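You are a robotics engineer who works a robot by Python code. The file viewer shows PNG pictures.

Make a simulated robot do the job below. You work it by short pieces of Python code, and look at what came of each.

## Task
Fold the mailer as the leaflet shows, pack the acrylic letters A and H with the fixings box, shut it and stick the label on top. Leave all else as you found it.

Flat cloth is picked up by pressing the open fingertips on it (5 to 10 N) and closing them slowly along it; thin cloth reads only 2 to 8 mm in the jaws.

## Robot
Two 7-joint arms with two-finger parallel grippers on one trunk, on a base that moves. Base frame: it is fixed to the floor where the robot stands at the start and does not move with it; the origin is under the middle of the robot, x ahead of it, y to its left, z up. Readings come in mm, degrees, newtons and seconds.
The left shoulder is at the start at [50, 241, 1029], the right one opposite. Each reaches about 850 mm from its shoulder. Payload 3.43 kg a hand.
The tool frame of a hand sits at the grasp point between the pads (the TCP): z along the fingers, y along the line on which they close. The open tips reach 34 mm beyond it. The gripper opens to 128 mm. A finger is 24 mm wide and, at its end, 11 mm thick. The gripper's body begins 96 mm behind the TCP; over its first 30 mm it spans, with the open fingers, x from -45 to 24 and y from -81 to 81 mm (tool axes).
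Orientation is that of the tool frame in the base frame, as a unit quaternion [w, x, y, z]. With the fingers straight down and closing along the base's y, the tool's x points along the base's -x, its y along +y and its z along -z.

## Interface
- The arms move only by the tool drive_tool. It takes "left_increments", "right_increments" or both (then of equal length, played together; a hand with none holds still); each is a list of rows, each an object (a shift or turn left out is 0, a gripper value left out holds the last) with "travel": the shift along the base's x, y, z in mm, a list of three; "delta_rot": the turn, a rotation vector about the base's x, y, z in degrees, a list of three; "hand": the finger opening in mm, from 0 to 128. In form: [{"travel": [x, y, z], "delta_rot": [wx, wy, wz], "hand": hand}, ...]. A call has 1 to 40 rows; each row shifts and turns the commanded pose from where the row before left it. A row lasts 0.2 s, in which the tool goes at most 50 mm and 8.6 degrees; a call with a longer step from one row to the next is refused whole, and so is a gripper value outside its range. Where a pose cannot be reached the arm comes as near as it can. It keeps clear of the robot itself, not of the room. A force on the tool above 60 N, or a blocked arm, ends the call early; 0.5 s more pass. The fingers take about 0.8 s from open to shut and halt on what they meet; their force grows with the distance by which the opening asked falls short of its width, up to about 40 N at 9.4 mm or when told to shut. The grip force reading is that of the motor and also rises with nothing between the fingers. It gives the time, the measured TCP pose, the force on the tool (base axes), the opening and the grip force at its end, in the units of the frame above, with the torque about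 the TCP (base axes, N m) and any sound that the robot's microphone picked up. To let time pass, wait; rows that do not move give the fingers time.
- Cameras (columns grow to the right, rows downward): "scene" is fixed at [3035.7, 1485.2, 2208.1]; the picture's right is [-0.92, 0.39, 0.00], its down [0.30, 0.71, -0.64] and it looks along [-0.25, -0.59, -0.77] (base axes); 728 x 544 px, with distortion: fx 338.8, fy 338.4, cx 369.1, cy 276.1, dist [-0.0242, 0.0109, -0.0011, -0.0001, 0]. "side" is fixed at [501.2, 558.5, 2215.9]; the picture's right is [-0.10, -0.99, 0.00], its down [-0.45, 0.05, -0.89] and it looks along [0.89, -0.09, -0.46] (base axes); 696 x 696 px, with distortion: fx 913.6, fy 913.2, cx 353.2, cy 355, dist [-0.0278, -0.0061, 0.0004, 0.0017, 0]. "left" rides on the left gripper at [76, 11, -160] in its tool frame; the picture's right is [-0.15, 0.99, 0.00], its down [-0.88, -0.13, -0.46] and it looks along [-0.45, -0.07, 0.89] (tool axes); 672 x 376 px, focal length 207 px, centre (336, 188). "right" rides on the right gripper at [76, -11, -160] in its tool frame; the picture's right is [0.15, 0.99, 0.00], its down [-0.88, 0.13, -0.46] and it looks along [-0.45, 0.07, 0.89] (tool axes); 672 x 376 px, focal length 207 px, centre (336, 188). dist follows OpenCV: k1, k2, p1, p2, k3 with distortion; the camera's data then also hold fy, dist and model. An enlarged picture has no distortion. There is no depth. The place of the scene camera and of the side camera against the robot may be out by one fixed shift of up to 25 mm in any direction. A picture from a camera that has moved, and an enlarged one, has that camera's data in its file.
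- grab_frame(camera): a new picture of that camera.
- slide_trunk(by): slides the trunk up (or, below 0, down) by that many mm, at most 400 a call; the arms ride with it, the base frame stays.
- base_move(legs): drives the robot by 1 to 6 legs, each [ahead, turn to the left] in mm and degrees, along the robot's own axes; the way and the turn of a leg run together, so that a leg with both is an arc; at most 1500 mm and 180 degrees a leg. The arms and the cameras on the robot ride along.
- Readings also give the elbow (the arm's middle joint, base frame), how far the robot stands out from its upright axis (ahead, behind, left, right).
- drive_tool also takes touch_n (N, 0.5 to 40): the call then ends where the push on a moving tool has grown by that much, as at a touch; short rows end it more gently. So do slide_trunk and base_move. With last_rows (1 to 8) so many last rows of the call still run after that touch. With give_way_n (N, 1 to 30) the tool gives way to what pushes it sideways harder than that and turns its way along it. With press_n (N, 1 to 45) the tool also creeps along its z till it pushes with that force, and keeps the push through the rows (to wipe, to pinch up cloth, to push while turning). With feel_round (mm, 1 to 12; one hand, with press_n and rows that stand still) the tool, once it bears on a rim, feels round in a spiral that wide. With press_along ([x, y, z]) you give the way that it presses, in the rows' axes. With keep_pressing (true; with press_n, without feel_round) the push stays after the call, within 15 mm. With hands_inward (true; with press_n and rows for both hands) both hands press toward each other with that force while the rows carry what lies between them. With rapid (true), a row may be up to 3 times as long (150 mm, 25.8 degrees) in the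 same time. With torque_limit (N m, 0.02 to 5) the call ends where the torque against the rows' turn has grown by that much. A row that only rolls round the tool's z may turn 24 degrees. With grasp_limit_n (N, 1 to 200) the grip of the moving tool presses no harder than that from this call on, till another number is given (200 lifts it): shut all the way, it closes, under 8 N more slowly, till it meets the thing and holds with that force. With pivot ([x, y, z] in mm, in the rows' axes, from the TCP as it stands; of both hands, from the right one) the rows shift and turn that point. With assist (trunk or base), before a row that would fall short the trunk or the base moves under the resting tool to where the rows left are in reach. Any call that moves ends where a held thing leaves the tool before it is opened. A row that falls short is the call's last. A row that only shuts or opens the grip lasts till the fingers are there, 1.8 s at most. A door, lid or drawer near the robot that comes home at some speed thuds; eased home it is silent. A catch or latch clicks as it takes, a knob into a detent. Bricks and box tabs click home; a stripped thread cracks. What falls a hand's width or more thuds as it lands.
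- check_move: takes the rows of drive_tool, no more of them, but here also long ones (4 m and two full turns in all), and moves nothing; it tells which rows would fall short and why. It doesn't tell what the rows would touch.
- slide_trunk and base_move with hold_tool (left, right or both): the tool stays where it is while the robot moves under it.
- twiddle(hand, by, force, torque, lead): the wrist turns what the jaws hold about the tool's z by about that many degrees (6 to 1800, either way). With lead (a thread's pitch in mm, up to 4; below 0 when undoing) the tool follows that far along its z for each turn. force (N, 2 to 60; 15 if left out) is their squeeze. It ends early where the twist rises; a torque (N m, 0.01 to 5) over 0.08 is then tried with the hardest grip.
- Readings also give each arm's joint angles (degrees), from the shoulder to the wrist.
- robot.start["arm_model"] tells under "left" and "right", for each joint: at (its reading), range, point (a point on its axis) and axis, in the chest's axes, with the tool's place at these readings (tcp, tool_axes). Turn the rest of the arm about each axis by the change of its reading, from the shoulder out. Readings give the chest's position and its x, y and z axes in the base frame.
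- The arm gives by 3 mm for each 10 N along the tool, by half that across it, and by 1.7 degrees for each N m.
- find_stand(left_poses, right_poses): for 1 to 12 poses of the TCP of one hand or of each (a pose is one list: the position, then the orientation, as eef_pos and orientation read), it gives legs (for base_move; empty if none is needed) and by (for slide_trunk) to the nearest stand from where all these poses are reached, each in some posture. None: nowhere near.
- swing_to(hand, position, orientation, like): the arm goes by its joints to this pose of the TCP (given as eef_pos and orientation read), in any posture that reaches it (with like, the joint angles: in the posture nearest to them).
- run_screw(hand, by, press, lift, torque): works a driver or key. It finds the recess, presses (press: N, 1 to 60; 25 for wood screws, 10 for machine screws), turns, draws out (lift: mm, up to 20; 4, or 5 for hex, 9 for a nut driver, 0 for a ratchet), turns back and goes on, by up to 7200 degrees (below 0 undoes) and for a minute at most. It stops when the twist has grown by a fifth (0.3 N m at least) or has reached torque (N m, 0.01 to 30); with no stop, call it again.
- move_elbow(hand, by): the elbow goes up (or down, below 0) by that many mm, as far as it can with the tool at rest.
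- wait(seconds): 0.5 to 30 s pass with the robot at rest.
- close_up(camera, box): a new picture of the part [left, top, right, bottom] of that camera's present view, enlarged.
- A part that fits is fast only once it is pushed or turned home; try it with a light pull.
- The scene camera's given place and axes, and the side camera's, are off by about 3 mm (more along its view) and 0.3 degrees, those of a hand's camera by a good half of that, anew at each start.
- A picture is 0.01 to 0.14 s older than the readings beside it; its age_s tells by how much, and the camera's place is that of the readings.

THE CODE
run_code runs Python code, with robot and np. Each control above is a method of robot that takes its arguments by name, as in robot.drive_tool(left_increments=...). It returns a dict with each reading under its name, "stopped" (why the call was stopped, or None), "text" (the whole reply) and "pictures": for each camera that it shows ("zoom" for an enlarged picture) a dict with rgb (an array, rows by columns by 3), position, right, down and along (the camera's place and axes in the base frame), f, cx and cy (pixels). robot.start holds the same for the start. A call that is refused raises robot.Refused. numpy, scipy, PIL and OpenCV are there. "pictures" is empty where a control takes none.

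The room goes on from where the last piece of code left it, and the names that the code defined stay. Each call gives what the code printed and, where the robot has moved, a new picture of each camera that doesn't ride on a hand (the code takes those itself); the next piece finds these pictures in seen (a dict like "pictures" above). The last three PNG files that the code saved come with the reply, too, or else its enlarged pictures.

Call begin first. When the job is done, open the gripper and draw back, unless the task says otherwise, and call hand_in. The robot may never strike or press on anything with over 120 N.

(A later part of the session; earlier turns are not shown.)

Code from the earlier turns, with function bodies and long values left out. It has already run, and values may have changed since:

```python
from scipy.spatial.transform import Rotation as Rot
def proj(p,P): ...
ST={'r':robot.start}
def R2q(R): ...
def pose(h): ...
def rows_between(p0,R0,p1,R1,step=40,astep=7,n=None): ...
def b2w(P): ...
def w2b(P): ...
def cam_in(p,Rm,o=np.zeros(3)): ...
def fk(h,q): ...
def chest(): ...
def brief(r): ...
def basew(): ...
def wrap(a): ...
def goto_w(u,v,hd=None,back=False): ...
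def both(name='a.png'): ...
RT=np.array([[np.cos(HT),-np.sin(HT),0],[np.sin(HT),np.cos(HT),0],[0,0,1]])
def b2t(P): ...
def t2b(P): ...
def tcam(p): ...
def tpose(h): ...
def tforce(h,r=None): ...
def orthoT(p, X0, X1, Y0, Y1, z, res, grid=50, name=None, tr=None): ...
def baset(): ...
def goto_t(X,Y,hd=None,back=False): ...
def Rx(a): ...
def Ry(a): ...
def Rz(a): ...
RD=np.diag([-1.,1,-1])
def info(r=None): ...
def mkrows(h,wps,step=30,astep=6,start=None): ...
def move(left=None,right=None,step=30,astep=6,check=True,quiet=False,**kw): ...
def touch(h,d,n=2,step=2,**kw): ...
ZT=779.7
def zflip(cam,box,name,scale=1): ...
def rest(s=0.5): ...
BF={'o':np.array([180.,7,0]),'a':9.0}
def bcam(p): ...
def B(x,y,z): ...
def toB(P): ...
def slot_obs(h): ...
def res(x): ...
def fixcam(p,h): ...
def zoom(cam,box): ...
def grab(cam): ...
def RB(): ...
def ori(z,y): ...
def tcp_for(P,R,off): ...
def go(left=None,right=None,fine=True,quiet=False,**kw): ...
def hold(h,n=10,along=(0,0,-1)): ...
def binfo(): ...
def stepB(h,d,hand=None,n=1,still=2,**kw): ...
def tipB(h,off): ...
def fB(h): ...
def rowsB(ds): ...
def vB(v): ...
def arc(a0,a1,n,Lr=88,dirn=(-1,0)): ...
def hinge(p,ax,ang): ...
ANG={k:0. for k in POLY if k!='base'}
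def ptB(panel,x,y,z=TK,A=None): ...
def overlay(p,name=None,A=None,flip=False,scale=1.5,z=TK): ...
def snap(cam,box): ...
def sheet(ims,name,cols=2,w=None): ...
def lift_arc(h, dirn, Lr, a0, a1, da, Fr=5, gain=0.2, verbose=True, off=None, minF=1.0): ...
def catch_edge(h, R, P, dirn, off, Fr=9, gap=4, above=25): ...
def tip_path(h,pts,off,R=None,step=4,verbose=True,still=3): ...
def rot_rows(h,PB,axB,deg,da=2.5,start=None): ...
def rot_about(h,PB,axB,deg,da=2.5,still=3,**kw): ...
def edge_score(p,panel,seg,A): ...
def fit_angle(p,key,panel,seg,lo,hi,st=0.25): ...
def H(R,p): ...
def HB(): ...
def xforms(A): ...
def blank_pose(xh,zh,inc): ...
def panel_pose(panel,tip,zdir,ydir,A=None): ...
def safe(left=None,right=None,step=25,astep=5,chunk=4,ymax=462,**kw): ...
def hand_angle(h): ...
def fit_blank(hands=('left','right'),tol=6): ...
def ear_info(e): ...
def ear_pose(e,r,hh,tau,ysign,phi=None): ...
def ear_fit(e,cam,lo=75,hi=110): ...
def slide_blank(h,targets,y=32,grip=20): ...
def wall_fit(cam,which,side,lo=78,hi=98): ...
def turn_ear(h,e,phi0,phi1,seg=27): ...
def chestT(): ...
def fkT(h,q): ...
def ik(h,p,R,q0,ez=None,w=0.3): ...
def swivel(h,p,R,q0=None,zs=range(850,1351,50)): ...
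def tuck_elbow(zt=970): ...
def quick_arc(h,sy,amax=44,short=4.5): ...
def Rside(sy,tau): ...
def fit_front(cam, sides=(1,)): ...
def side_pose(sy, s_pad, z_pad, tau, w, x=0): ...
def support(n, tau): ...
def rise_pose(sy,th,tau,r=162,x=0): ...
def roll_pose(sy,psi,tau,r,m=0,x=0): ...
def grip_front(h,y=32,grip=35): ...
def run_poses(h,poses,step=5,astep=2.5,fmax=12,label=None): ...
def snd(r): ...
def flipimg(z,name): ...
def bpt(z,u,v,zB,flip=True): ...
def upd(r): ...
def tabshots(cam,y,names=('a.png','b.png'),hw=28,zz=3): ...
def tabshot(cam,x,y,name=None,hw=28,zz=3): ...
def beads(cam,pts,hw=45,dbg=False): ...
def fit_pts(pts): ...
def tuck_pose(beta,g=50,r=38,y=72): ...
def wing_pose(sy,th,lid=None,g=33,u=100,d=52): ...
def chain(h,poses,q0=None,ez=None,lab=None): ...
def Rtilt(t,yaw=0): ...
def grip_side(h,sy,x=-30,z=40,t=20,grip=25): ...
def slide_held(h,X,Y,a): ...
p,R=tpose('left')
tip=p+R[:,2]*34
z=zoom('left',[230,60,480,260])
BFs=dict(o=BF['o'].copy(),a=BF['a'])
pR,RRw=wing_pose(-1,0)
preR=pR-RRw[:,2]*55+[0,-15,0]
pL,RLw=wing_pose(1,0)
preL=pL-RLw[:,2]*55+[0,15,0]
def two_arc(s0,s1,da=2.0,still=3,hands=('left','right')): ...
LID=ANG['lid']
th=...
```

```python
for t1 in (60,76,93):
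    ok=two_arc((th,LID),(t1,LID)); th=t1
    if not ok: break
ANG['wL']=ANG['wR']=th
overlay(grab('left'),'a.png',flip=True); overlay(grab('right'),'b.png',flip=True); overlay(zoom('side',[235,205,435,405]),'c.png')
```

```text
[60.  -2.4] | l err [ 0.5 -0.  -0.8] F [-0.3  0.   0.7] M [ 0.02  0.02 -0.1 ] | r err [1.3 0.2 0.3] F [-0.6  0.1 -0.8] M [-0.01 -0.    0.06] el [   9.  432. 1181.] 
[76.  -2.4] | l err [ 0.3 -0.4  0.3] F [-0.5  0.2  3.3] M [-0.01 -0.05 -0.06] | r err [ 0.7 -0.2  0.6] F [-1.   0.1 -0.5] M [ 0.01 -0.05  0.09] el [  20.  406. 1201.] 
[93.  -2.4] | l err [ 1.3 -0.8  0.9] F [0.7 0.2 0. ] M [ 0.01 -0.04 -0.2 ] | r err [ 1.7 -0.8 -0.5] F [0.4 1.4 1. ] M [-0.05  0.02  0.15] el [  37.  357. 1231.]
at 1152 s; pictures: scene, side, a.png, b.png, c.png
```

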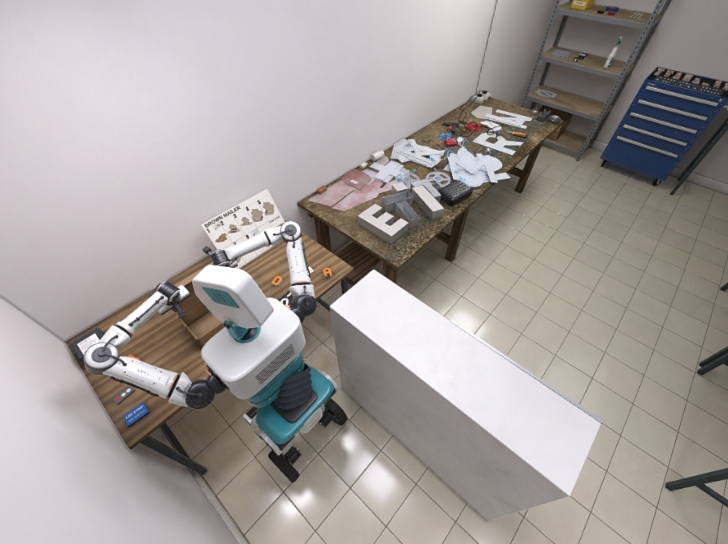

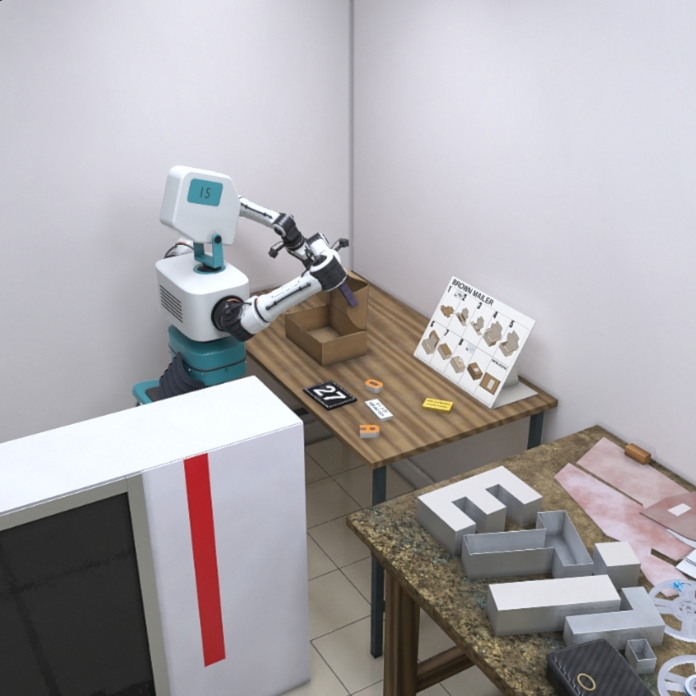

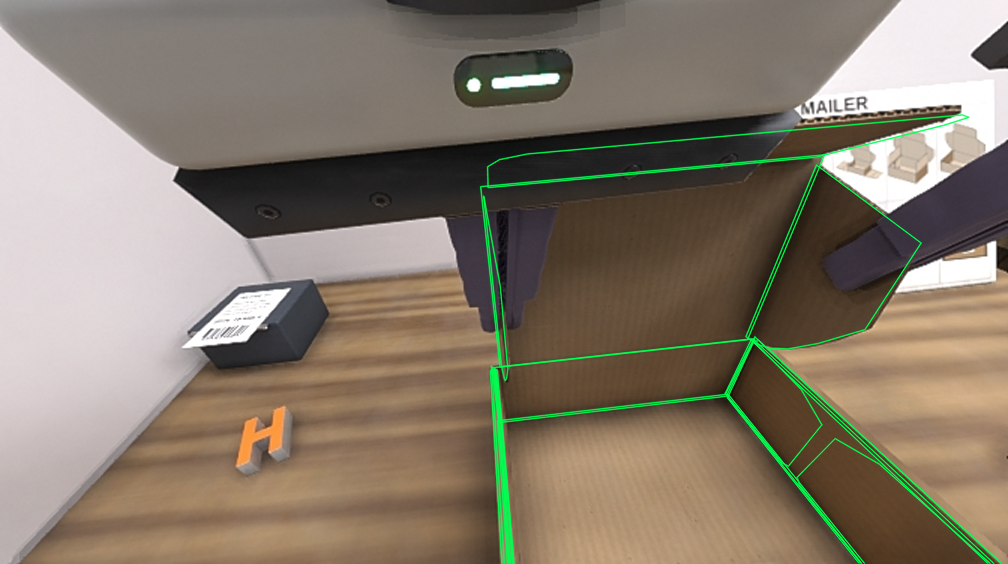

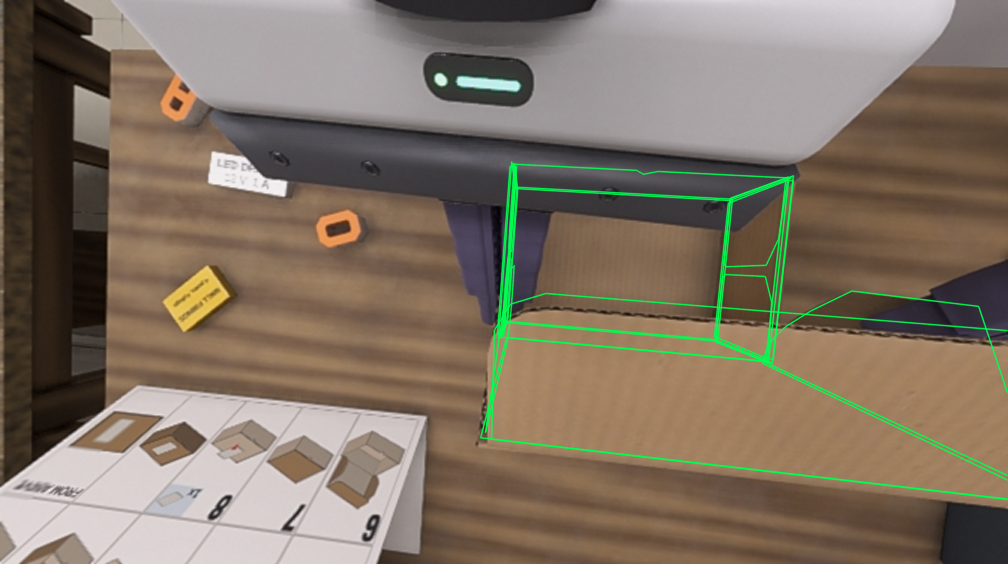

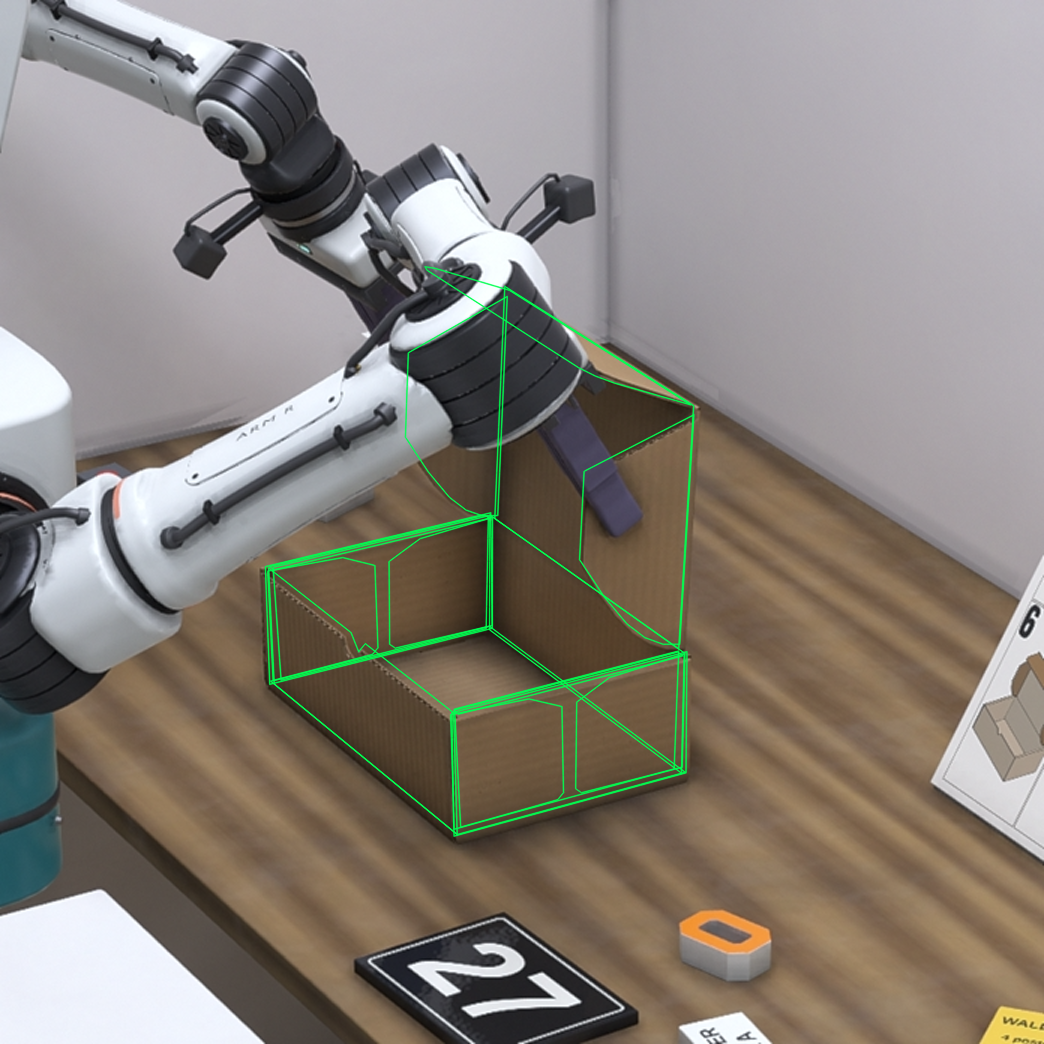

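```python
for t1 in (76,59):
    ok=two_arc((th,LID),(t1,LID)); th=t1
    if not ok: break
r=upd(robot.drive_tool(left_increments=[{'travel':[0,0,0],'hand':36}]+[{'travel':[0,0,0]}]*5,right_increments=[{'travel':[0,0,0],'hand':36}]+[{'travel':[0,0,0]}]*5))
(pl,Rl),(pr,Rr)=tpose('left'),tpose('right')
safe(left=[(pl-Rl[:,2]*62,Rl)],right=[(pr-Rr[:,2]*62,Rr)],step=12,chunk=3)
ANG['wL']=ANG['wR']=th; info()
overlay(zoom('left',[210,20,450,230]),'a.png',flip=True); overlay(zoom('right',[210,20,450,230]),'b.png',flip=True); overlay(zoom('side',[235,205,435,405]),'c.png')
```

```text
[76.  -2.4] | l err [-0.8 -0.9 -0.7] F [-0.6  1.4  2.3] M [-0.1  -0.07 -0.02] | r err [ 0.1  1.  -0.2] F [ 0.7 -0.6  1.2] M [ 0.02 -0.1   0.01] el [  20.  408. 1202.] 
[59.  -2.4] | l err [ 0.9 -2.3 -0.4] F [-0.1  0.8  2.3] M [-0.04 -0.06 -0.01] | r err [-0.6  0.8  0.5] F [ 0.1 -0.6 -0.3] M [ 0.01 -0.   -0.01] el [   6.  436. 1177.] 
t=1161.9 stop=None
 left: tcp=[ 263.1  149.7 1052. ] z=[ 0.42 -0.28 -0.86] y=[ 0.51  0.86 -0.03] F=[ 1.  -0.1 -0.5] w=36.0 ff=0.1 el=[ -17.  448. 1189.] q=[126, 49, -99, 106, 106, -73, 26]
 right: tcp=[ 264.1 -200.  1052.7] z=[ 0.42  0.28 -0.87] y=[ 0.51 -0.86 -0.03] F=[ 0.2  0.2 -0.2] w=36.0 ff=0.1 el=[  -8. -504. 1183.] q=[130, 56, -102, 110, -74, 75, 27]
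at 1162 s; pictures: scene, side, a.png, b.png, c.png
```

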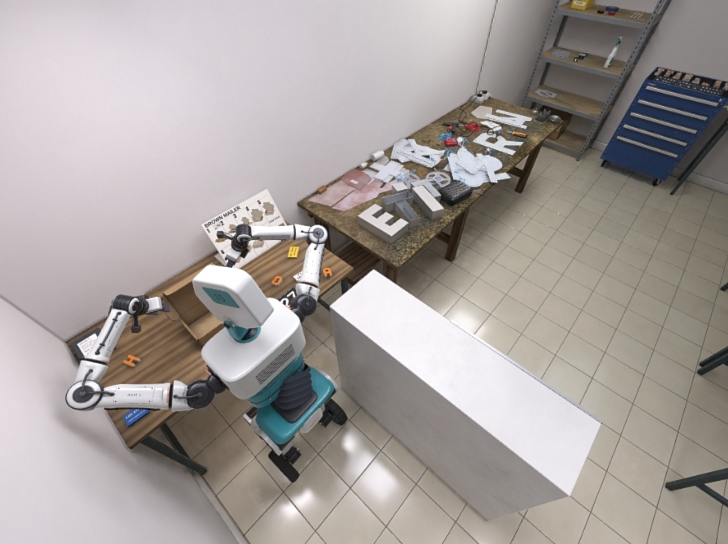

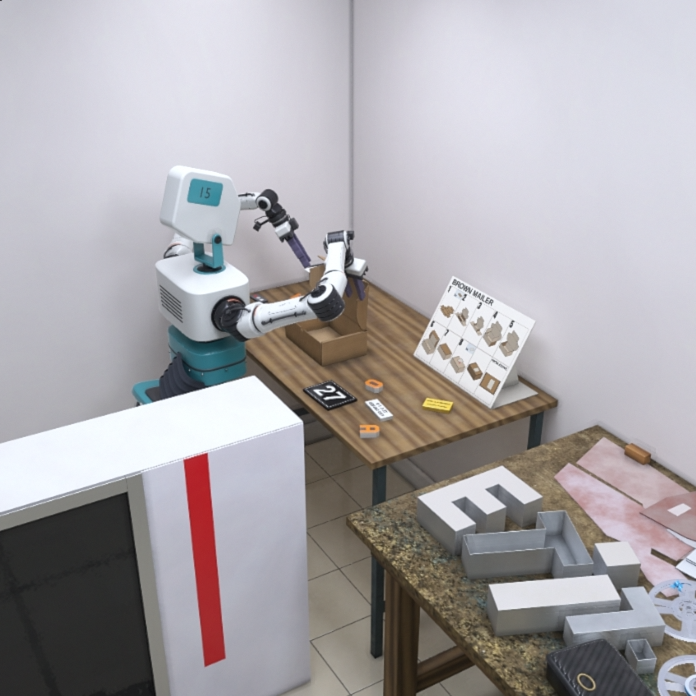

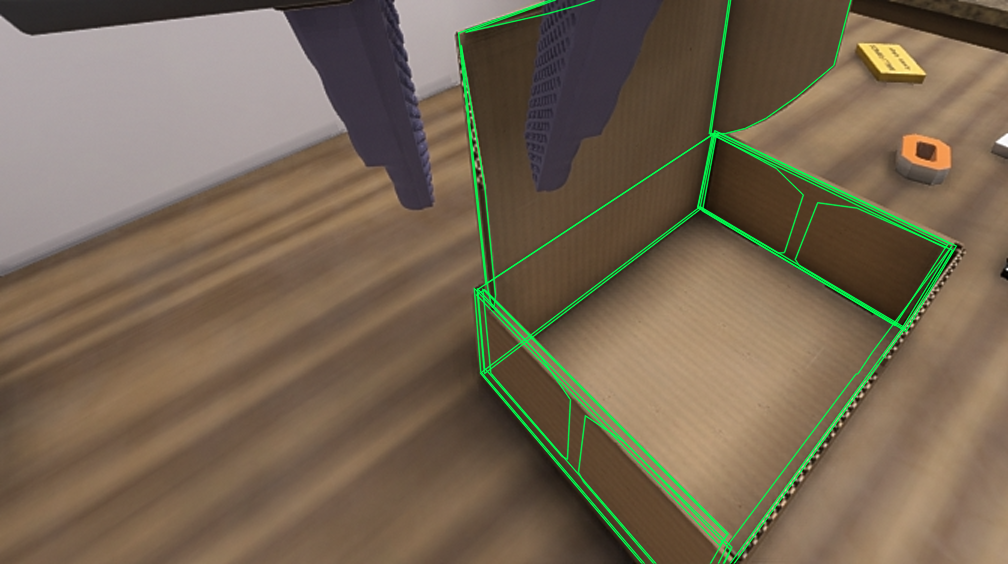

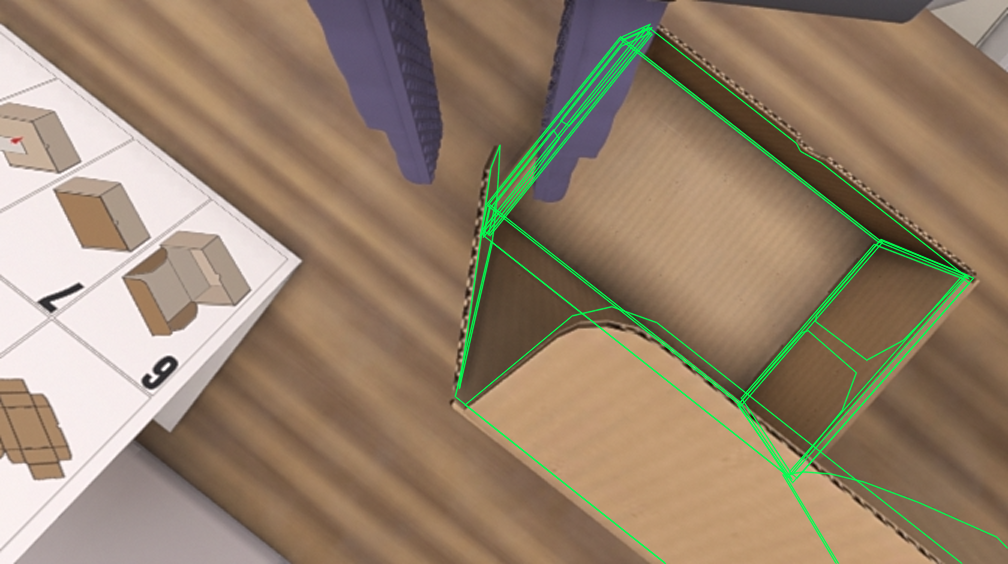

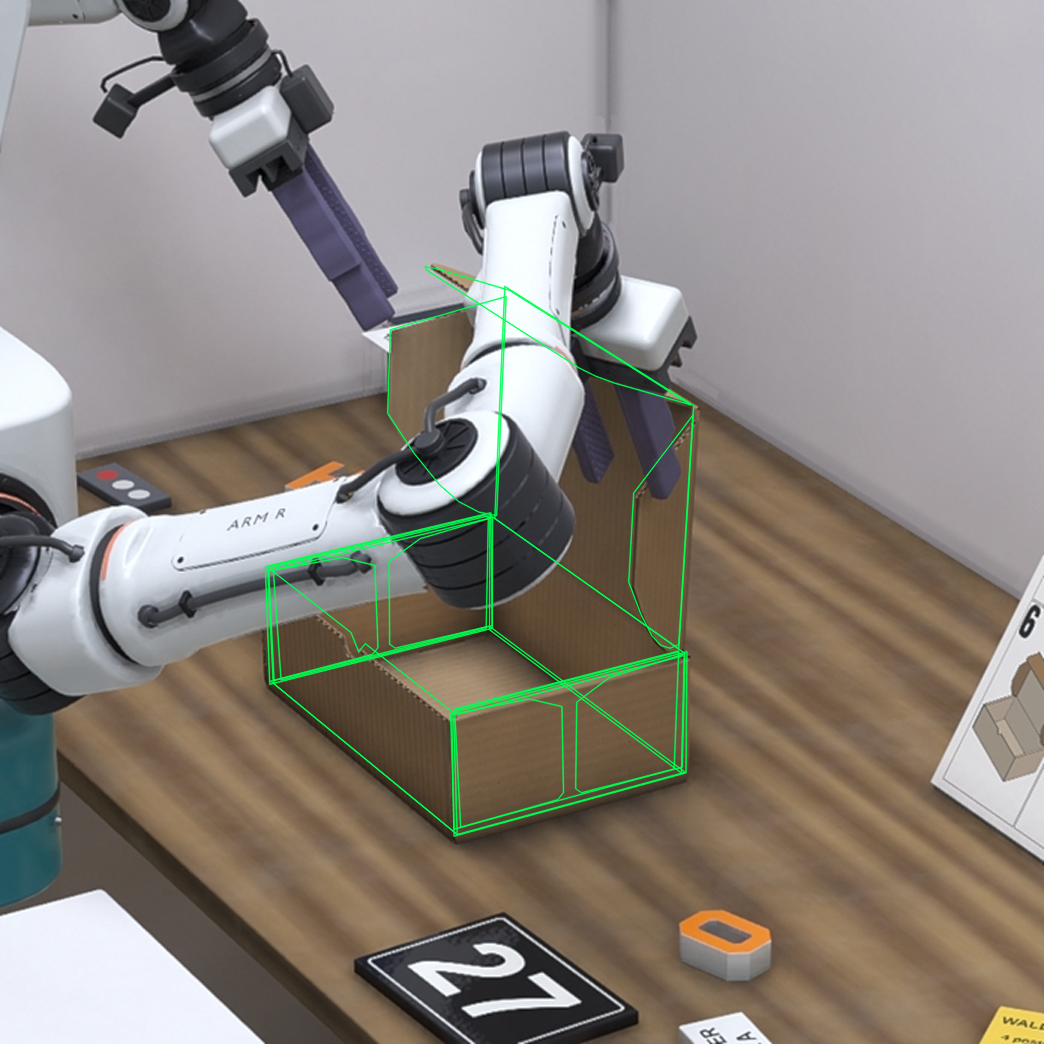

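```python
BF['o']=np.r_[B(-2.5,0,0)[:2],0]; ANG.update(lid=-4,wL=57,wR=57,tuck=66)
safe(left=[(np.array([265,230,ZT+265.]),RD,70),(np.array([315,330,ZT+120.]),RD,70)],
     right=[(np.array([200,-230,ZT+260.]),Rz(-80)@Ry(0)@RD,36),(np.array([185,-170,ZT+200.]),Rtilt(20),36)])
grip_side('right',-1)
slide_held('right',362,-25,0)
stepB('right',[0,0,0],hand=36,still=5); stepB('right',[-28,0,78],n=4); info()
overlay(grab('right'),'a.png',flip=True); g=grab('left'); flipimg(g,'b.png')
uv=proj(tcam(g),np.array([[350,365,ZT+20.]]))[0]; ZH=zoom('left',[uv[0]-75,uv[1]-50,uv[0]+75,uv[1]+50]); flipimg(ZH,'c.png')
```

```text
[0.1 0.7 0.1]
w 9.0 [ 0.   0.3 -0.3]
{'o': array([360.92, -22.71,   0.  ]), 'a': np.float64(0.2129115502115445)} [-0.1  0.2  0.4]
t=1187.8 stop=None
 left: tcp=[313.9 330.3 900.7] z=[-0.  0. -1.] y=[-0.  1.  0.] F=[ 0.7 -0.6  0.1] w=70.0 ff=0.1 el=[  30.  427. 1150.] q=[112, 43, -115, 72, 108, -87, 22]
 right: tcp=[ 292.  -153.8  928.7] z=[ 0.34  0.   -0.94] y=[-0.  1.  0.] F=[ 0.3 -0.8 -0.7] w=35.5 ff=0.1 el=[  84. -426. 1154.] q=[111, 37, -100, 105, -92, 81, -110]
at 1188 s; pictures: scene, side, a.png, b.png, c.png
```

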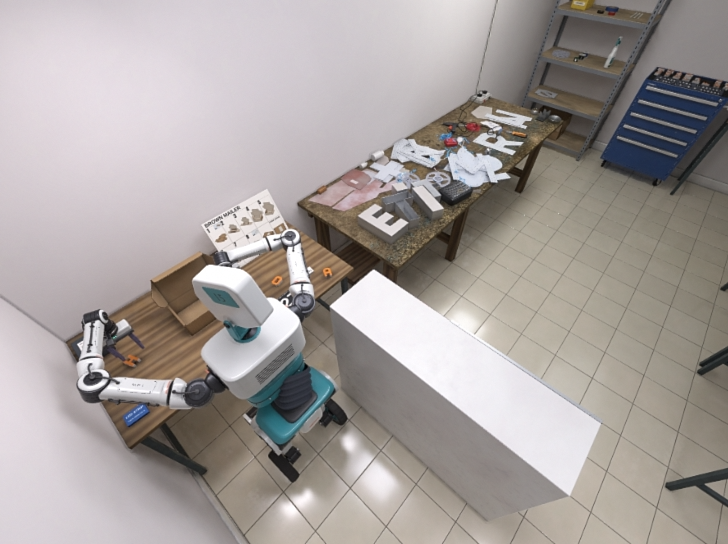

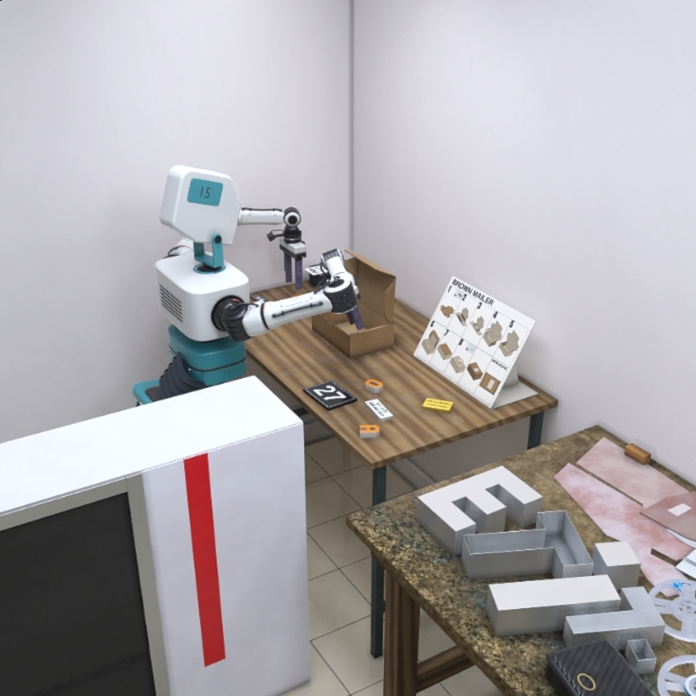

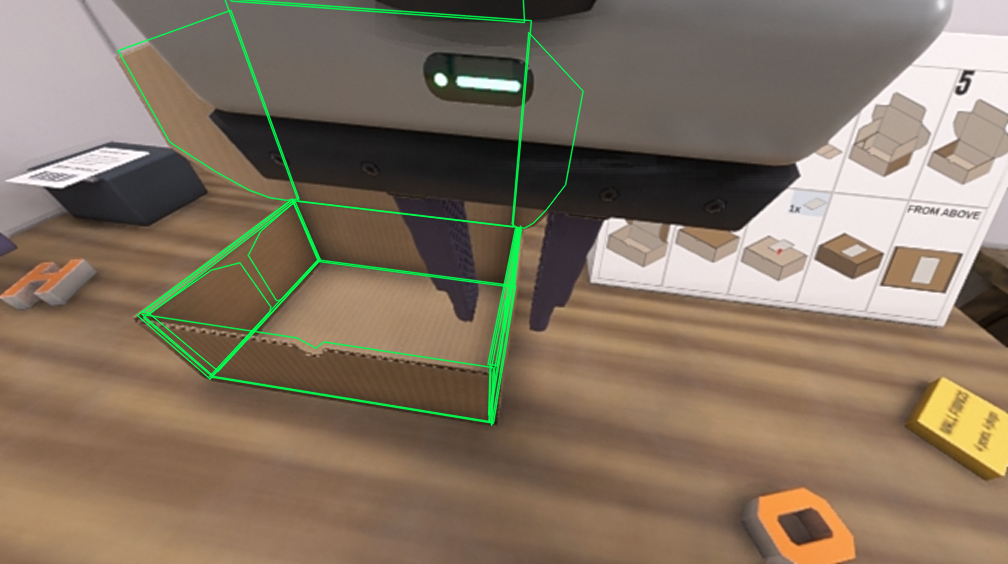

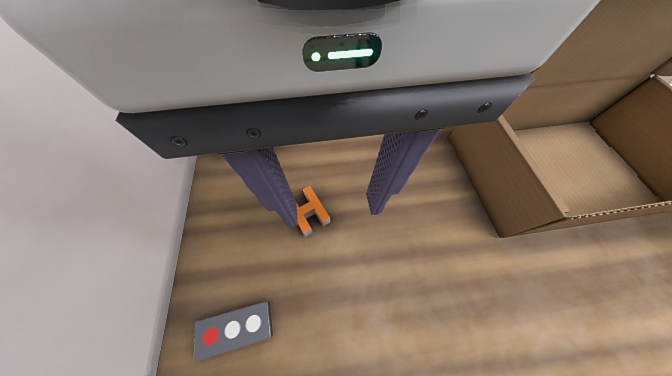

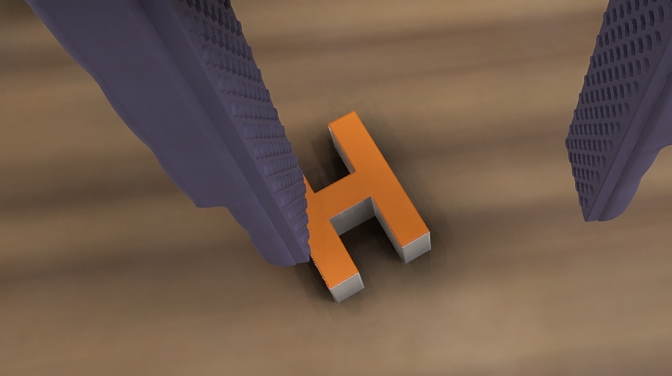

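```python
safe(left=[(np.array([325,355,ZT+110.]),RD,100)],right=[(np.array([230,-330,ZT+170.]),Rz(-30)@RD,100),(np.array([85,-590,ZT+140.]),Rz(-70)@RD,100)]); info()
def zoomat(cam,P,hw=70,hh=None):
    g=grab(cam); uv=proj(tcam(g),np.array([P],float))[0]; hh=hh or hw*0.7
    return zoom(cam,[max(0,uv[0]-hw),max(0,uv[1]-hh),min(672,uv[0]+hw),min(376,uv[1]+hh)])
ZH=zoomat('left',[350,365,ZT+15],55); ZA=zoomat('right',[72,-600,ZT+15],55)
orthoT(ZH,290,410,305,425,ZT+25,0.15,10,'a.png'); orthoT(ZA,12,132,-660,-540,ZT+25,0.15,10,'b.png'); flipimg(grab('right'),'c.png')
```

```text
t=1195.0 stop=None
 left: tcp=[325.7 356.1 890.2] z=[ 0.  0. -1.] y=[-0.  1.  0.] F=[-0.3  0.5 -0.8] w=100.1 ff=0.0 el=[  38.  427. 1141.] q=[110, 43, -115, 66, 108, -86, 17]
 right: tcp=[  85.6 -587.9  921.5] z=[-0.01 -0.01 -1.  ] y=[ 0.94  0.34 -0.01] F=[-0.   0.9 -0.1] w=99.7 ff=0.0 el=[-186. -572. 1040.] q=[123, 102, -100, 101, -93, 114, -109]
at 1195 s; pictures: scene, side, a.png, b.png, c.png
```

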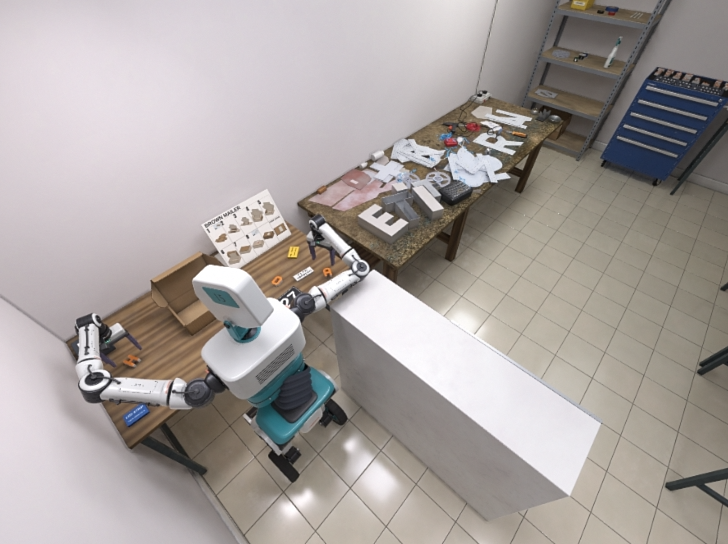

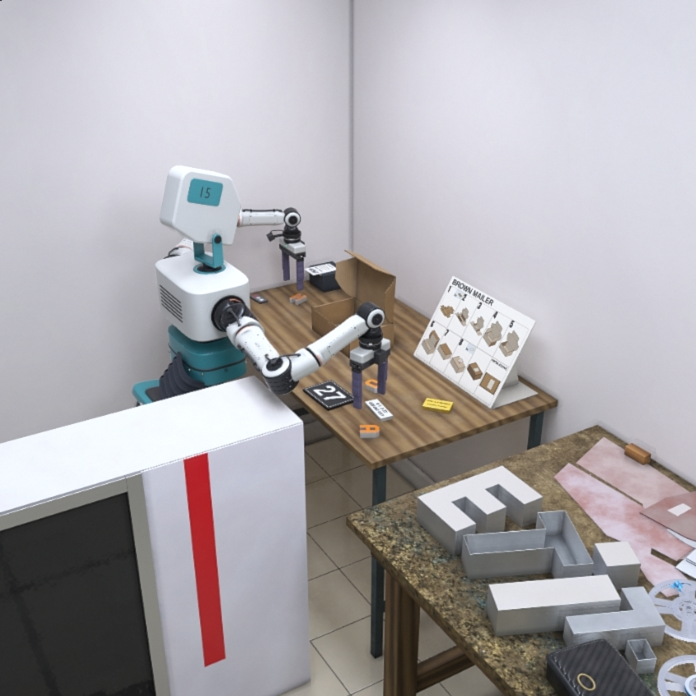

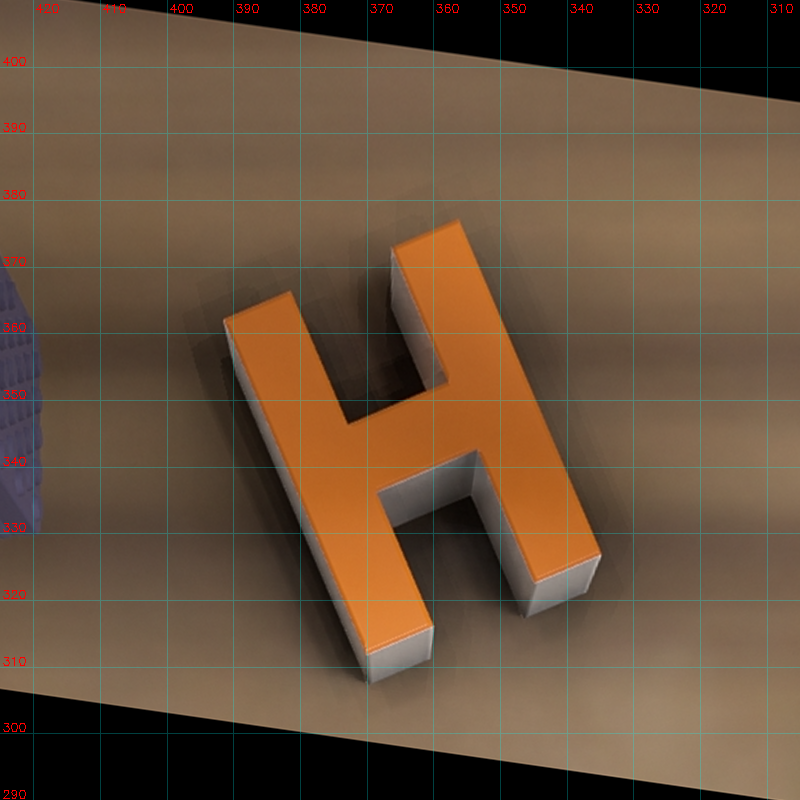

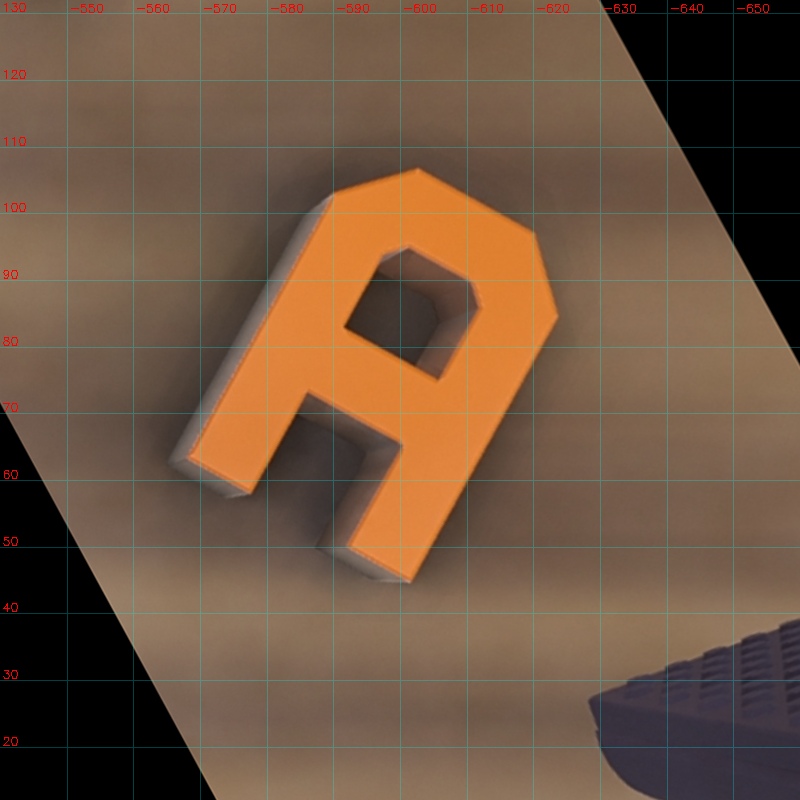

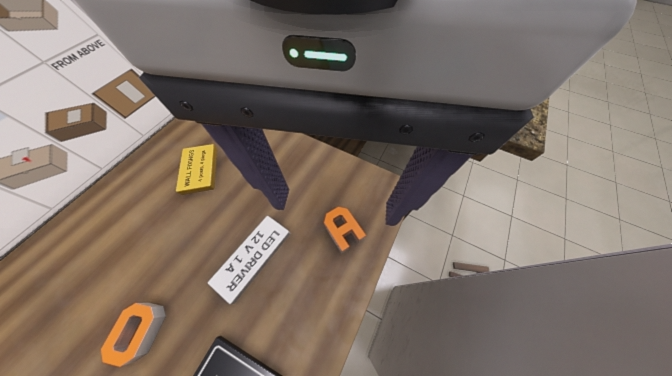

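```python
def Rpick(yaw,t=16): return Rz(yaw)@Ry(-t)@RD
def relbow(z):
    e=b2t(ST['r']['right_elbow']); r=upd(robot.move_elbow(hand='right',by=float(z-e[2]))); print('r elbow',e.round(),'->',b2t(r['right_elbow']).round())
def rsafe(wps,step=20,astep=4,chunk=3,zmin=1045,**kw):
    rows=mkrows('right',wps,step,astep)
    if len(rows)<=40:
        t=robot.check_move(right_increments=rows)['text']
        if not t.startswith('every'): print('CHECK',t); raise RuntimeError('reach')
    for i in range(0,len(rows),chunk):
        r=upd(robot.drive_tool(right_increments=rows[i:i+chunk],**kw)); e=b2t(r['right_elbow'])
        if r['stopped']: info(); raise RuntimeError('stopped')
        if e[0]<-90 and e[2]<zmin: info(); raise RuntimeError('right elbow low')
    return rest()
relbow(1170)
RA=Rpick(-29); PA=np.array([78.4,-599.2,ZT])
rsafe([(tcp_for(PA+[0,0,65],RA,[0,0,34]),RA,62)]); info()
ZA=zoomat('right',PA+[0,0,12],60); orthoT(ZA,18,138,-660,-540,ZT+21,0.15,10,'b.png'); flipimg(grab('right'),'c.png')
```

```text
r elbow [-186. -572. 1040.] -> [-209. -552. 1172.]
t=1202.3 stop=None
 left: tcp=[325.7 356.1 890.2] z=[-0.  0. -1.] y=[-0.  1.  0.] F=[-0.2  0.4  0. ] w=100.1 ff=0.0 el=[  34.  429. 1138.] q=[110, 43, -114, 66, 108, -87, 17]
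 right: tcp=[  69.9 -594.1  878. ] z=[ 0.24 -0.14 -0.96] y=[ 0.49  0.87 -0.  ] F=[-0.7  0.7  0. ] w=61.8 ff=0.1 el=[-275. -531. 1180.] q=[50, 126, -62, 118, -81, 60, -150]
at 1202 s; pictures: scene, side, b.png, c.png
```

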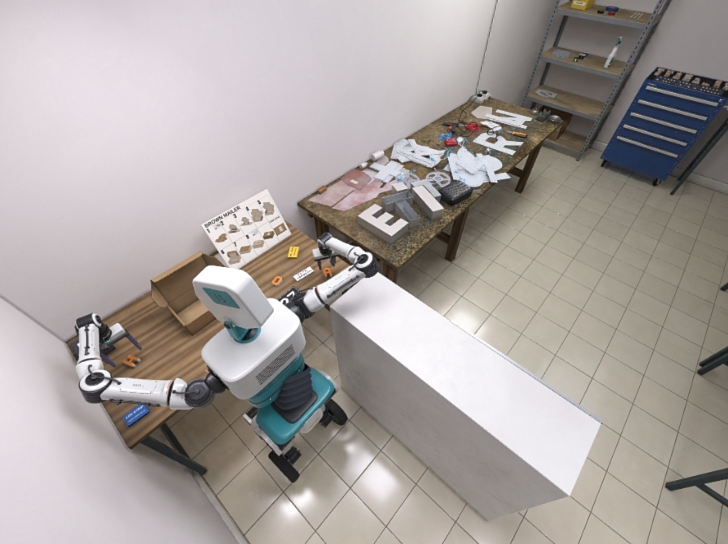

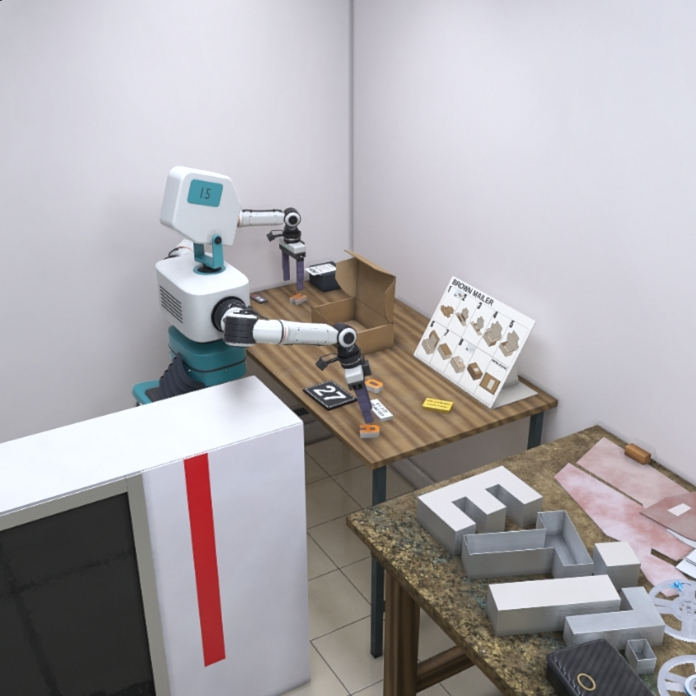

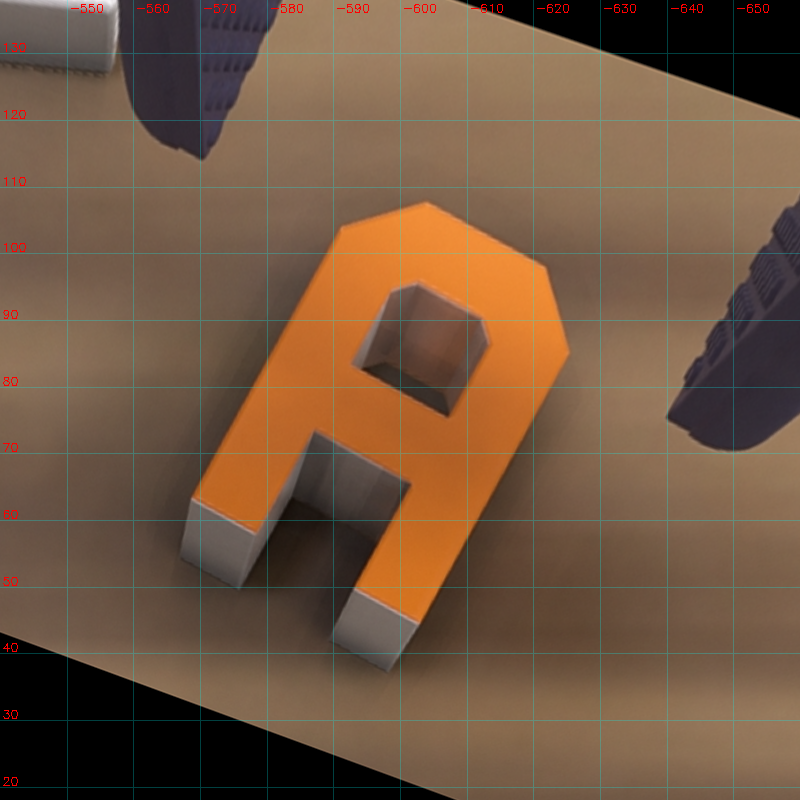

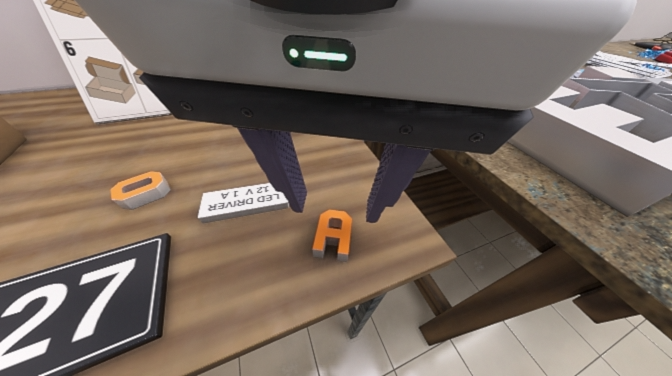

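```python
rsafe([(tcp_for(PA+[0,0,22],RA,[0,0,34]),RA,56)],step=12)
go(right=[(tcp_for(PA+[0,0,7],RA,[0,0,34]),RA)],step=5,quiet=True); print(tforce('right').round(1))
stepB('right',[0,0,0],hand=0,still=7,grasp_limit_n=18); info()
p,R=tpose('right'); GA=R.T@(PA-p); print(GA)
rsafe([(p+[0,0,40],R)],step=8); rsafe([(p+[10,20,125],R)],step=20); info(); flipimg(grab('right'),'c.png')
```

```text
[-0.5  0.2 -0.4]
t=1210.1 stop=None
 left: tcp=[325.7 356.1 890.2] z=[-0.  0. -1.] y=[-0.  1.  0.] F=[-0.3 -0.6  0.9] w=100.1 ff=0.1 el=[  34.  429. 1138.] q=[110, 43, -114, 66, 108, -87, 17]
 right: tcp=[  70.2 -593.3  818. ] z=[ 0.24 -0.14 -0.96] y=[ 0.49  0.87 -0.01] F=[ 0.1 -0.  -0.4] w=38.7 ff=15.3 el=[-258. -540. 1169.] q=[47, 122, -70, 118, -88, 51, -146]
[ 0.99 -0.84 39.58]
t=1214.7 stop=None
 left: tcp=[325.7 356.  890.2] z=[-0.  0. -1.] y=[-0.  1.  0.] F=[ 0.2 -0.8 -0.4] w=100.1 ff=0.1 el=[  36.  425. 1137.] q=[110, 43, -115, 66, 108, -87, 17]
 right: tcp=[  80.1 -573.4  941.4] z=[ 0.24 -0.14 -0.96] y=[ 0.49  0.87 -0.  ] F=[-0.1  1.3 -0.8] w=38.7 ff=14.6 el=[-274. -529. 1184.] q=[50, 126, -49, 117, -76, 72, -148]
at 1215 s; pictures: scene, side, c.png
```

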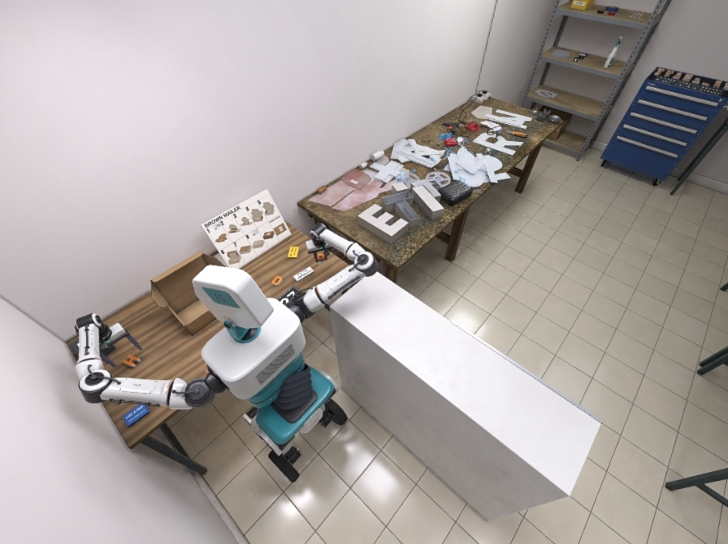

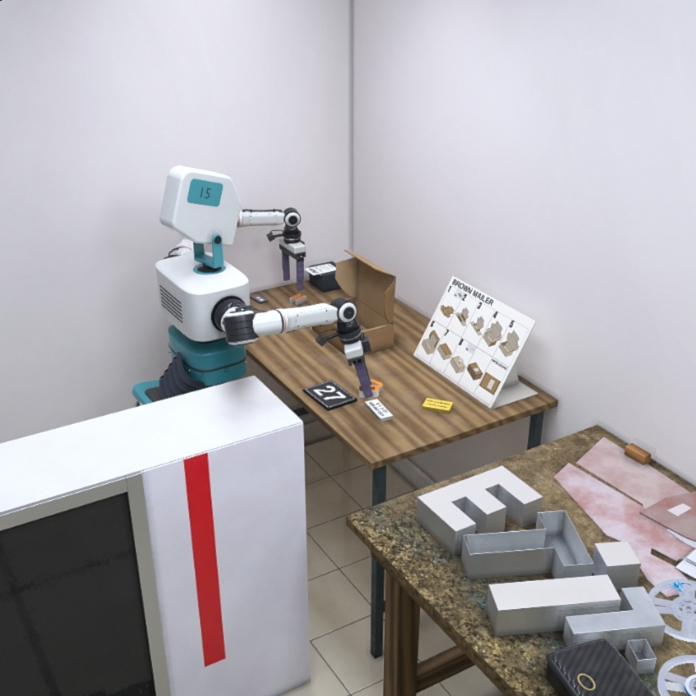

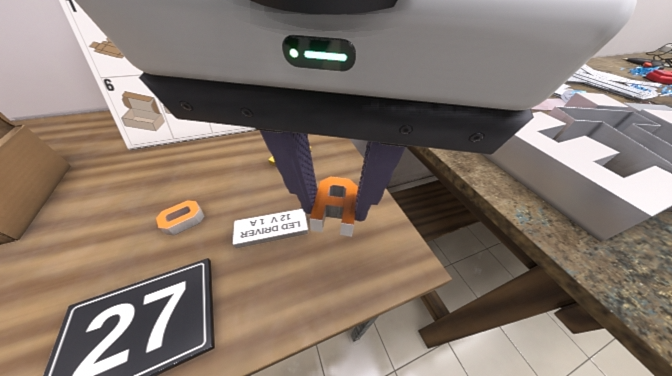

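```python
def place(h,G,x,y,w_open,yaw=0):
    R=RB()@Rpick(yaw); mv=(lambda w,**k: rsafe(w,**k)) if h=='right' else (lambda w,**k: safe(left=w,**k))
    mv([(B(x-12,y,118)-R@G,R)]); mv([(B(x,y,40)-R@G,R)],step=12)
    go(**{h:[(B(x,y,2.8+7)-R@G,R)]},step=8,quiet=True)
    r=touch(h,[0,0,-14],n=2,step=1.2); p,Rr=tpose(h); print('item at',toB(p+Rr@G).round(1))
    stepB(h,[0,0,0],hand=w_open,still=6); stepB(h,[0,0,30],n=3); print(fB(h).round(1)); stepB(h,[-15,0,90],n=4)
R=RB()@Rpick(-10)
rsafe([(np.array([230,-330,ZT+125.])-R@GA,R),(B(-45,-190,125)-R@GA,R)])
place('right',GA,-8,-73,50)
overlay(grab('right'),'a.png',flip=True)
```

```text
CHECK right hand would fall short: row 3, 4, 5, 6 (row 3: joint 1, 2 at its end (1 is at the shoulder); short by 6.0 mm and 0.0 degrees; another posture of the arm reaches the last pose; with assist the robot looks for a place from which the rows are in reach)
Traceback (most recent call last):
  File "code136", line 9, in <module>
    place('right',GA,-8,-73,50)
    ~~~~~^^^^^^^^^^^^^^^^^^^^^^
  File "code136", line 3, in place
    mv([(B(x-12,y,118)-R@G,R)]); mv([(B(x,y,40)-R@G,R)],step=12)
    ~~^^^^^^^^^^^^^^^^^^^^^^^^^
  File "code136", line 2, in <lambda>
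    R=RB()@Rpick(yaw); mv=(lambda w,**k: rsafe(w,**k)) if h=='right' else (lambda w,**k: safe(left=w,**k))
                                         ~~~~~^^^^^^^
  File "code134", line 8, in rsafe
    if not t.startswith('every'): print('CHECK',t); raise RuntimeError('reach')
                                                    ^^^^^^^^^^^^^^^^^^^^^^^^^^^
RuntimeError: reach
at 1223 s; pictures: scene, side
```

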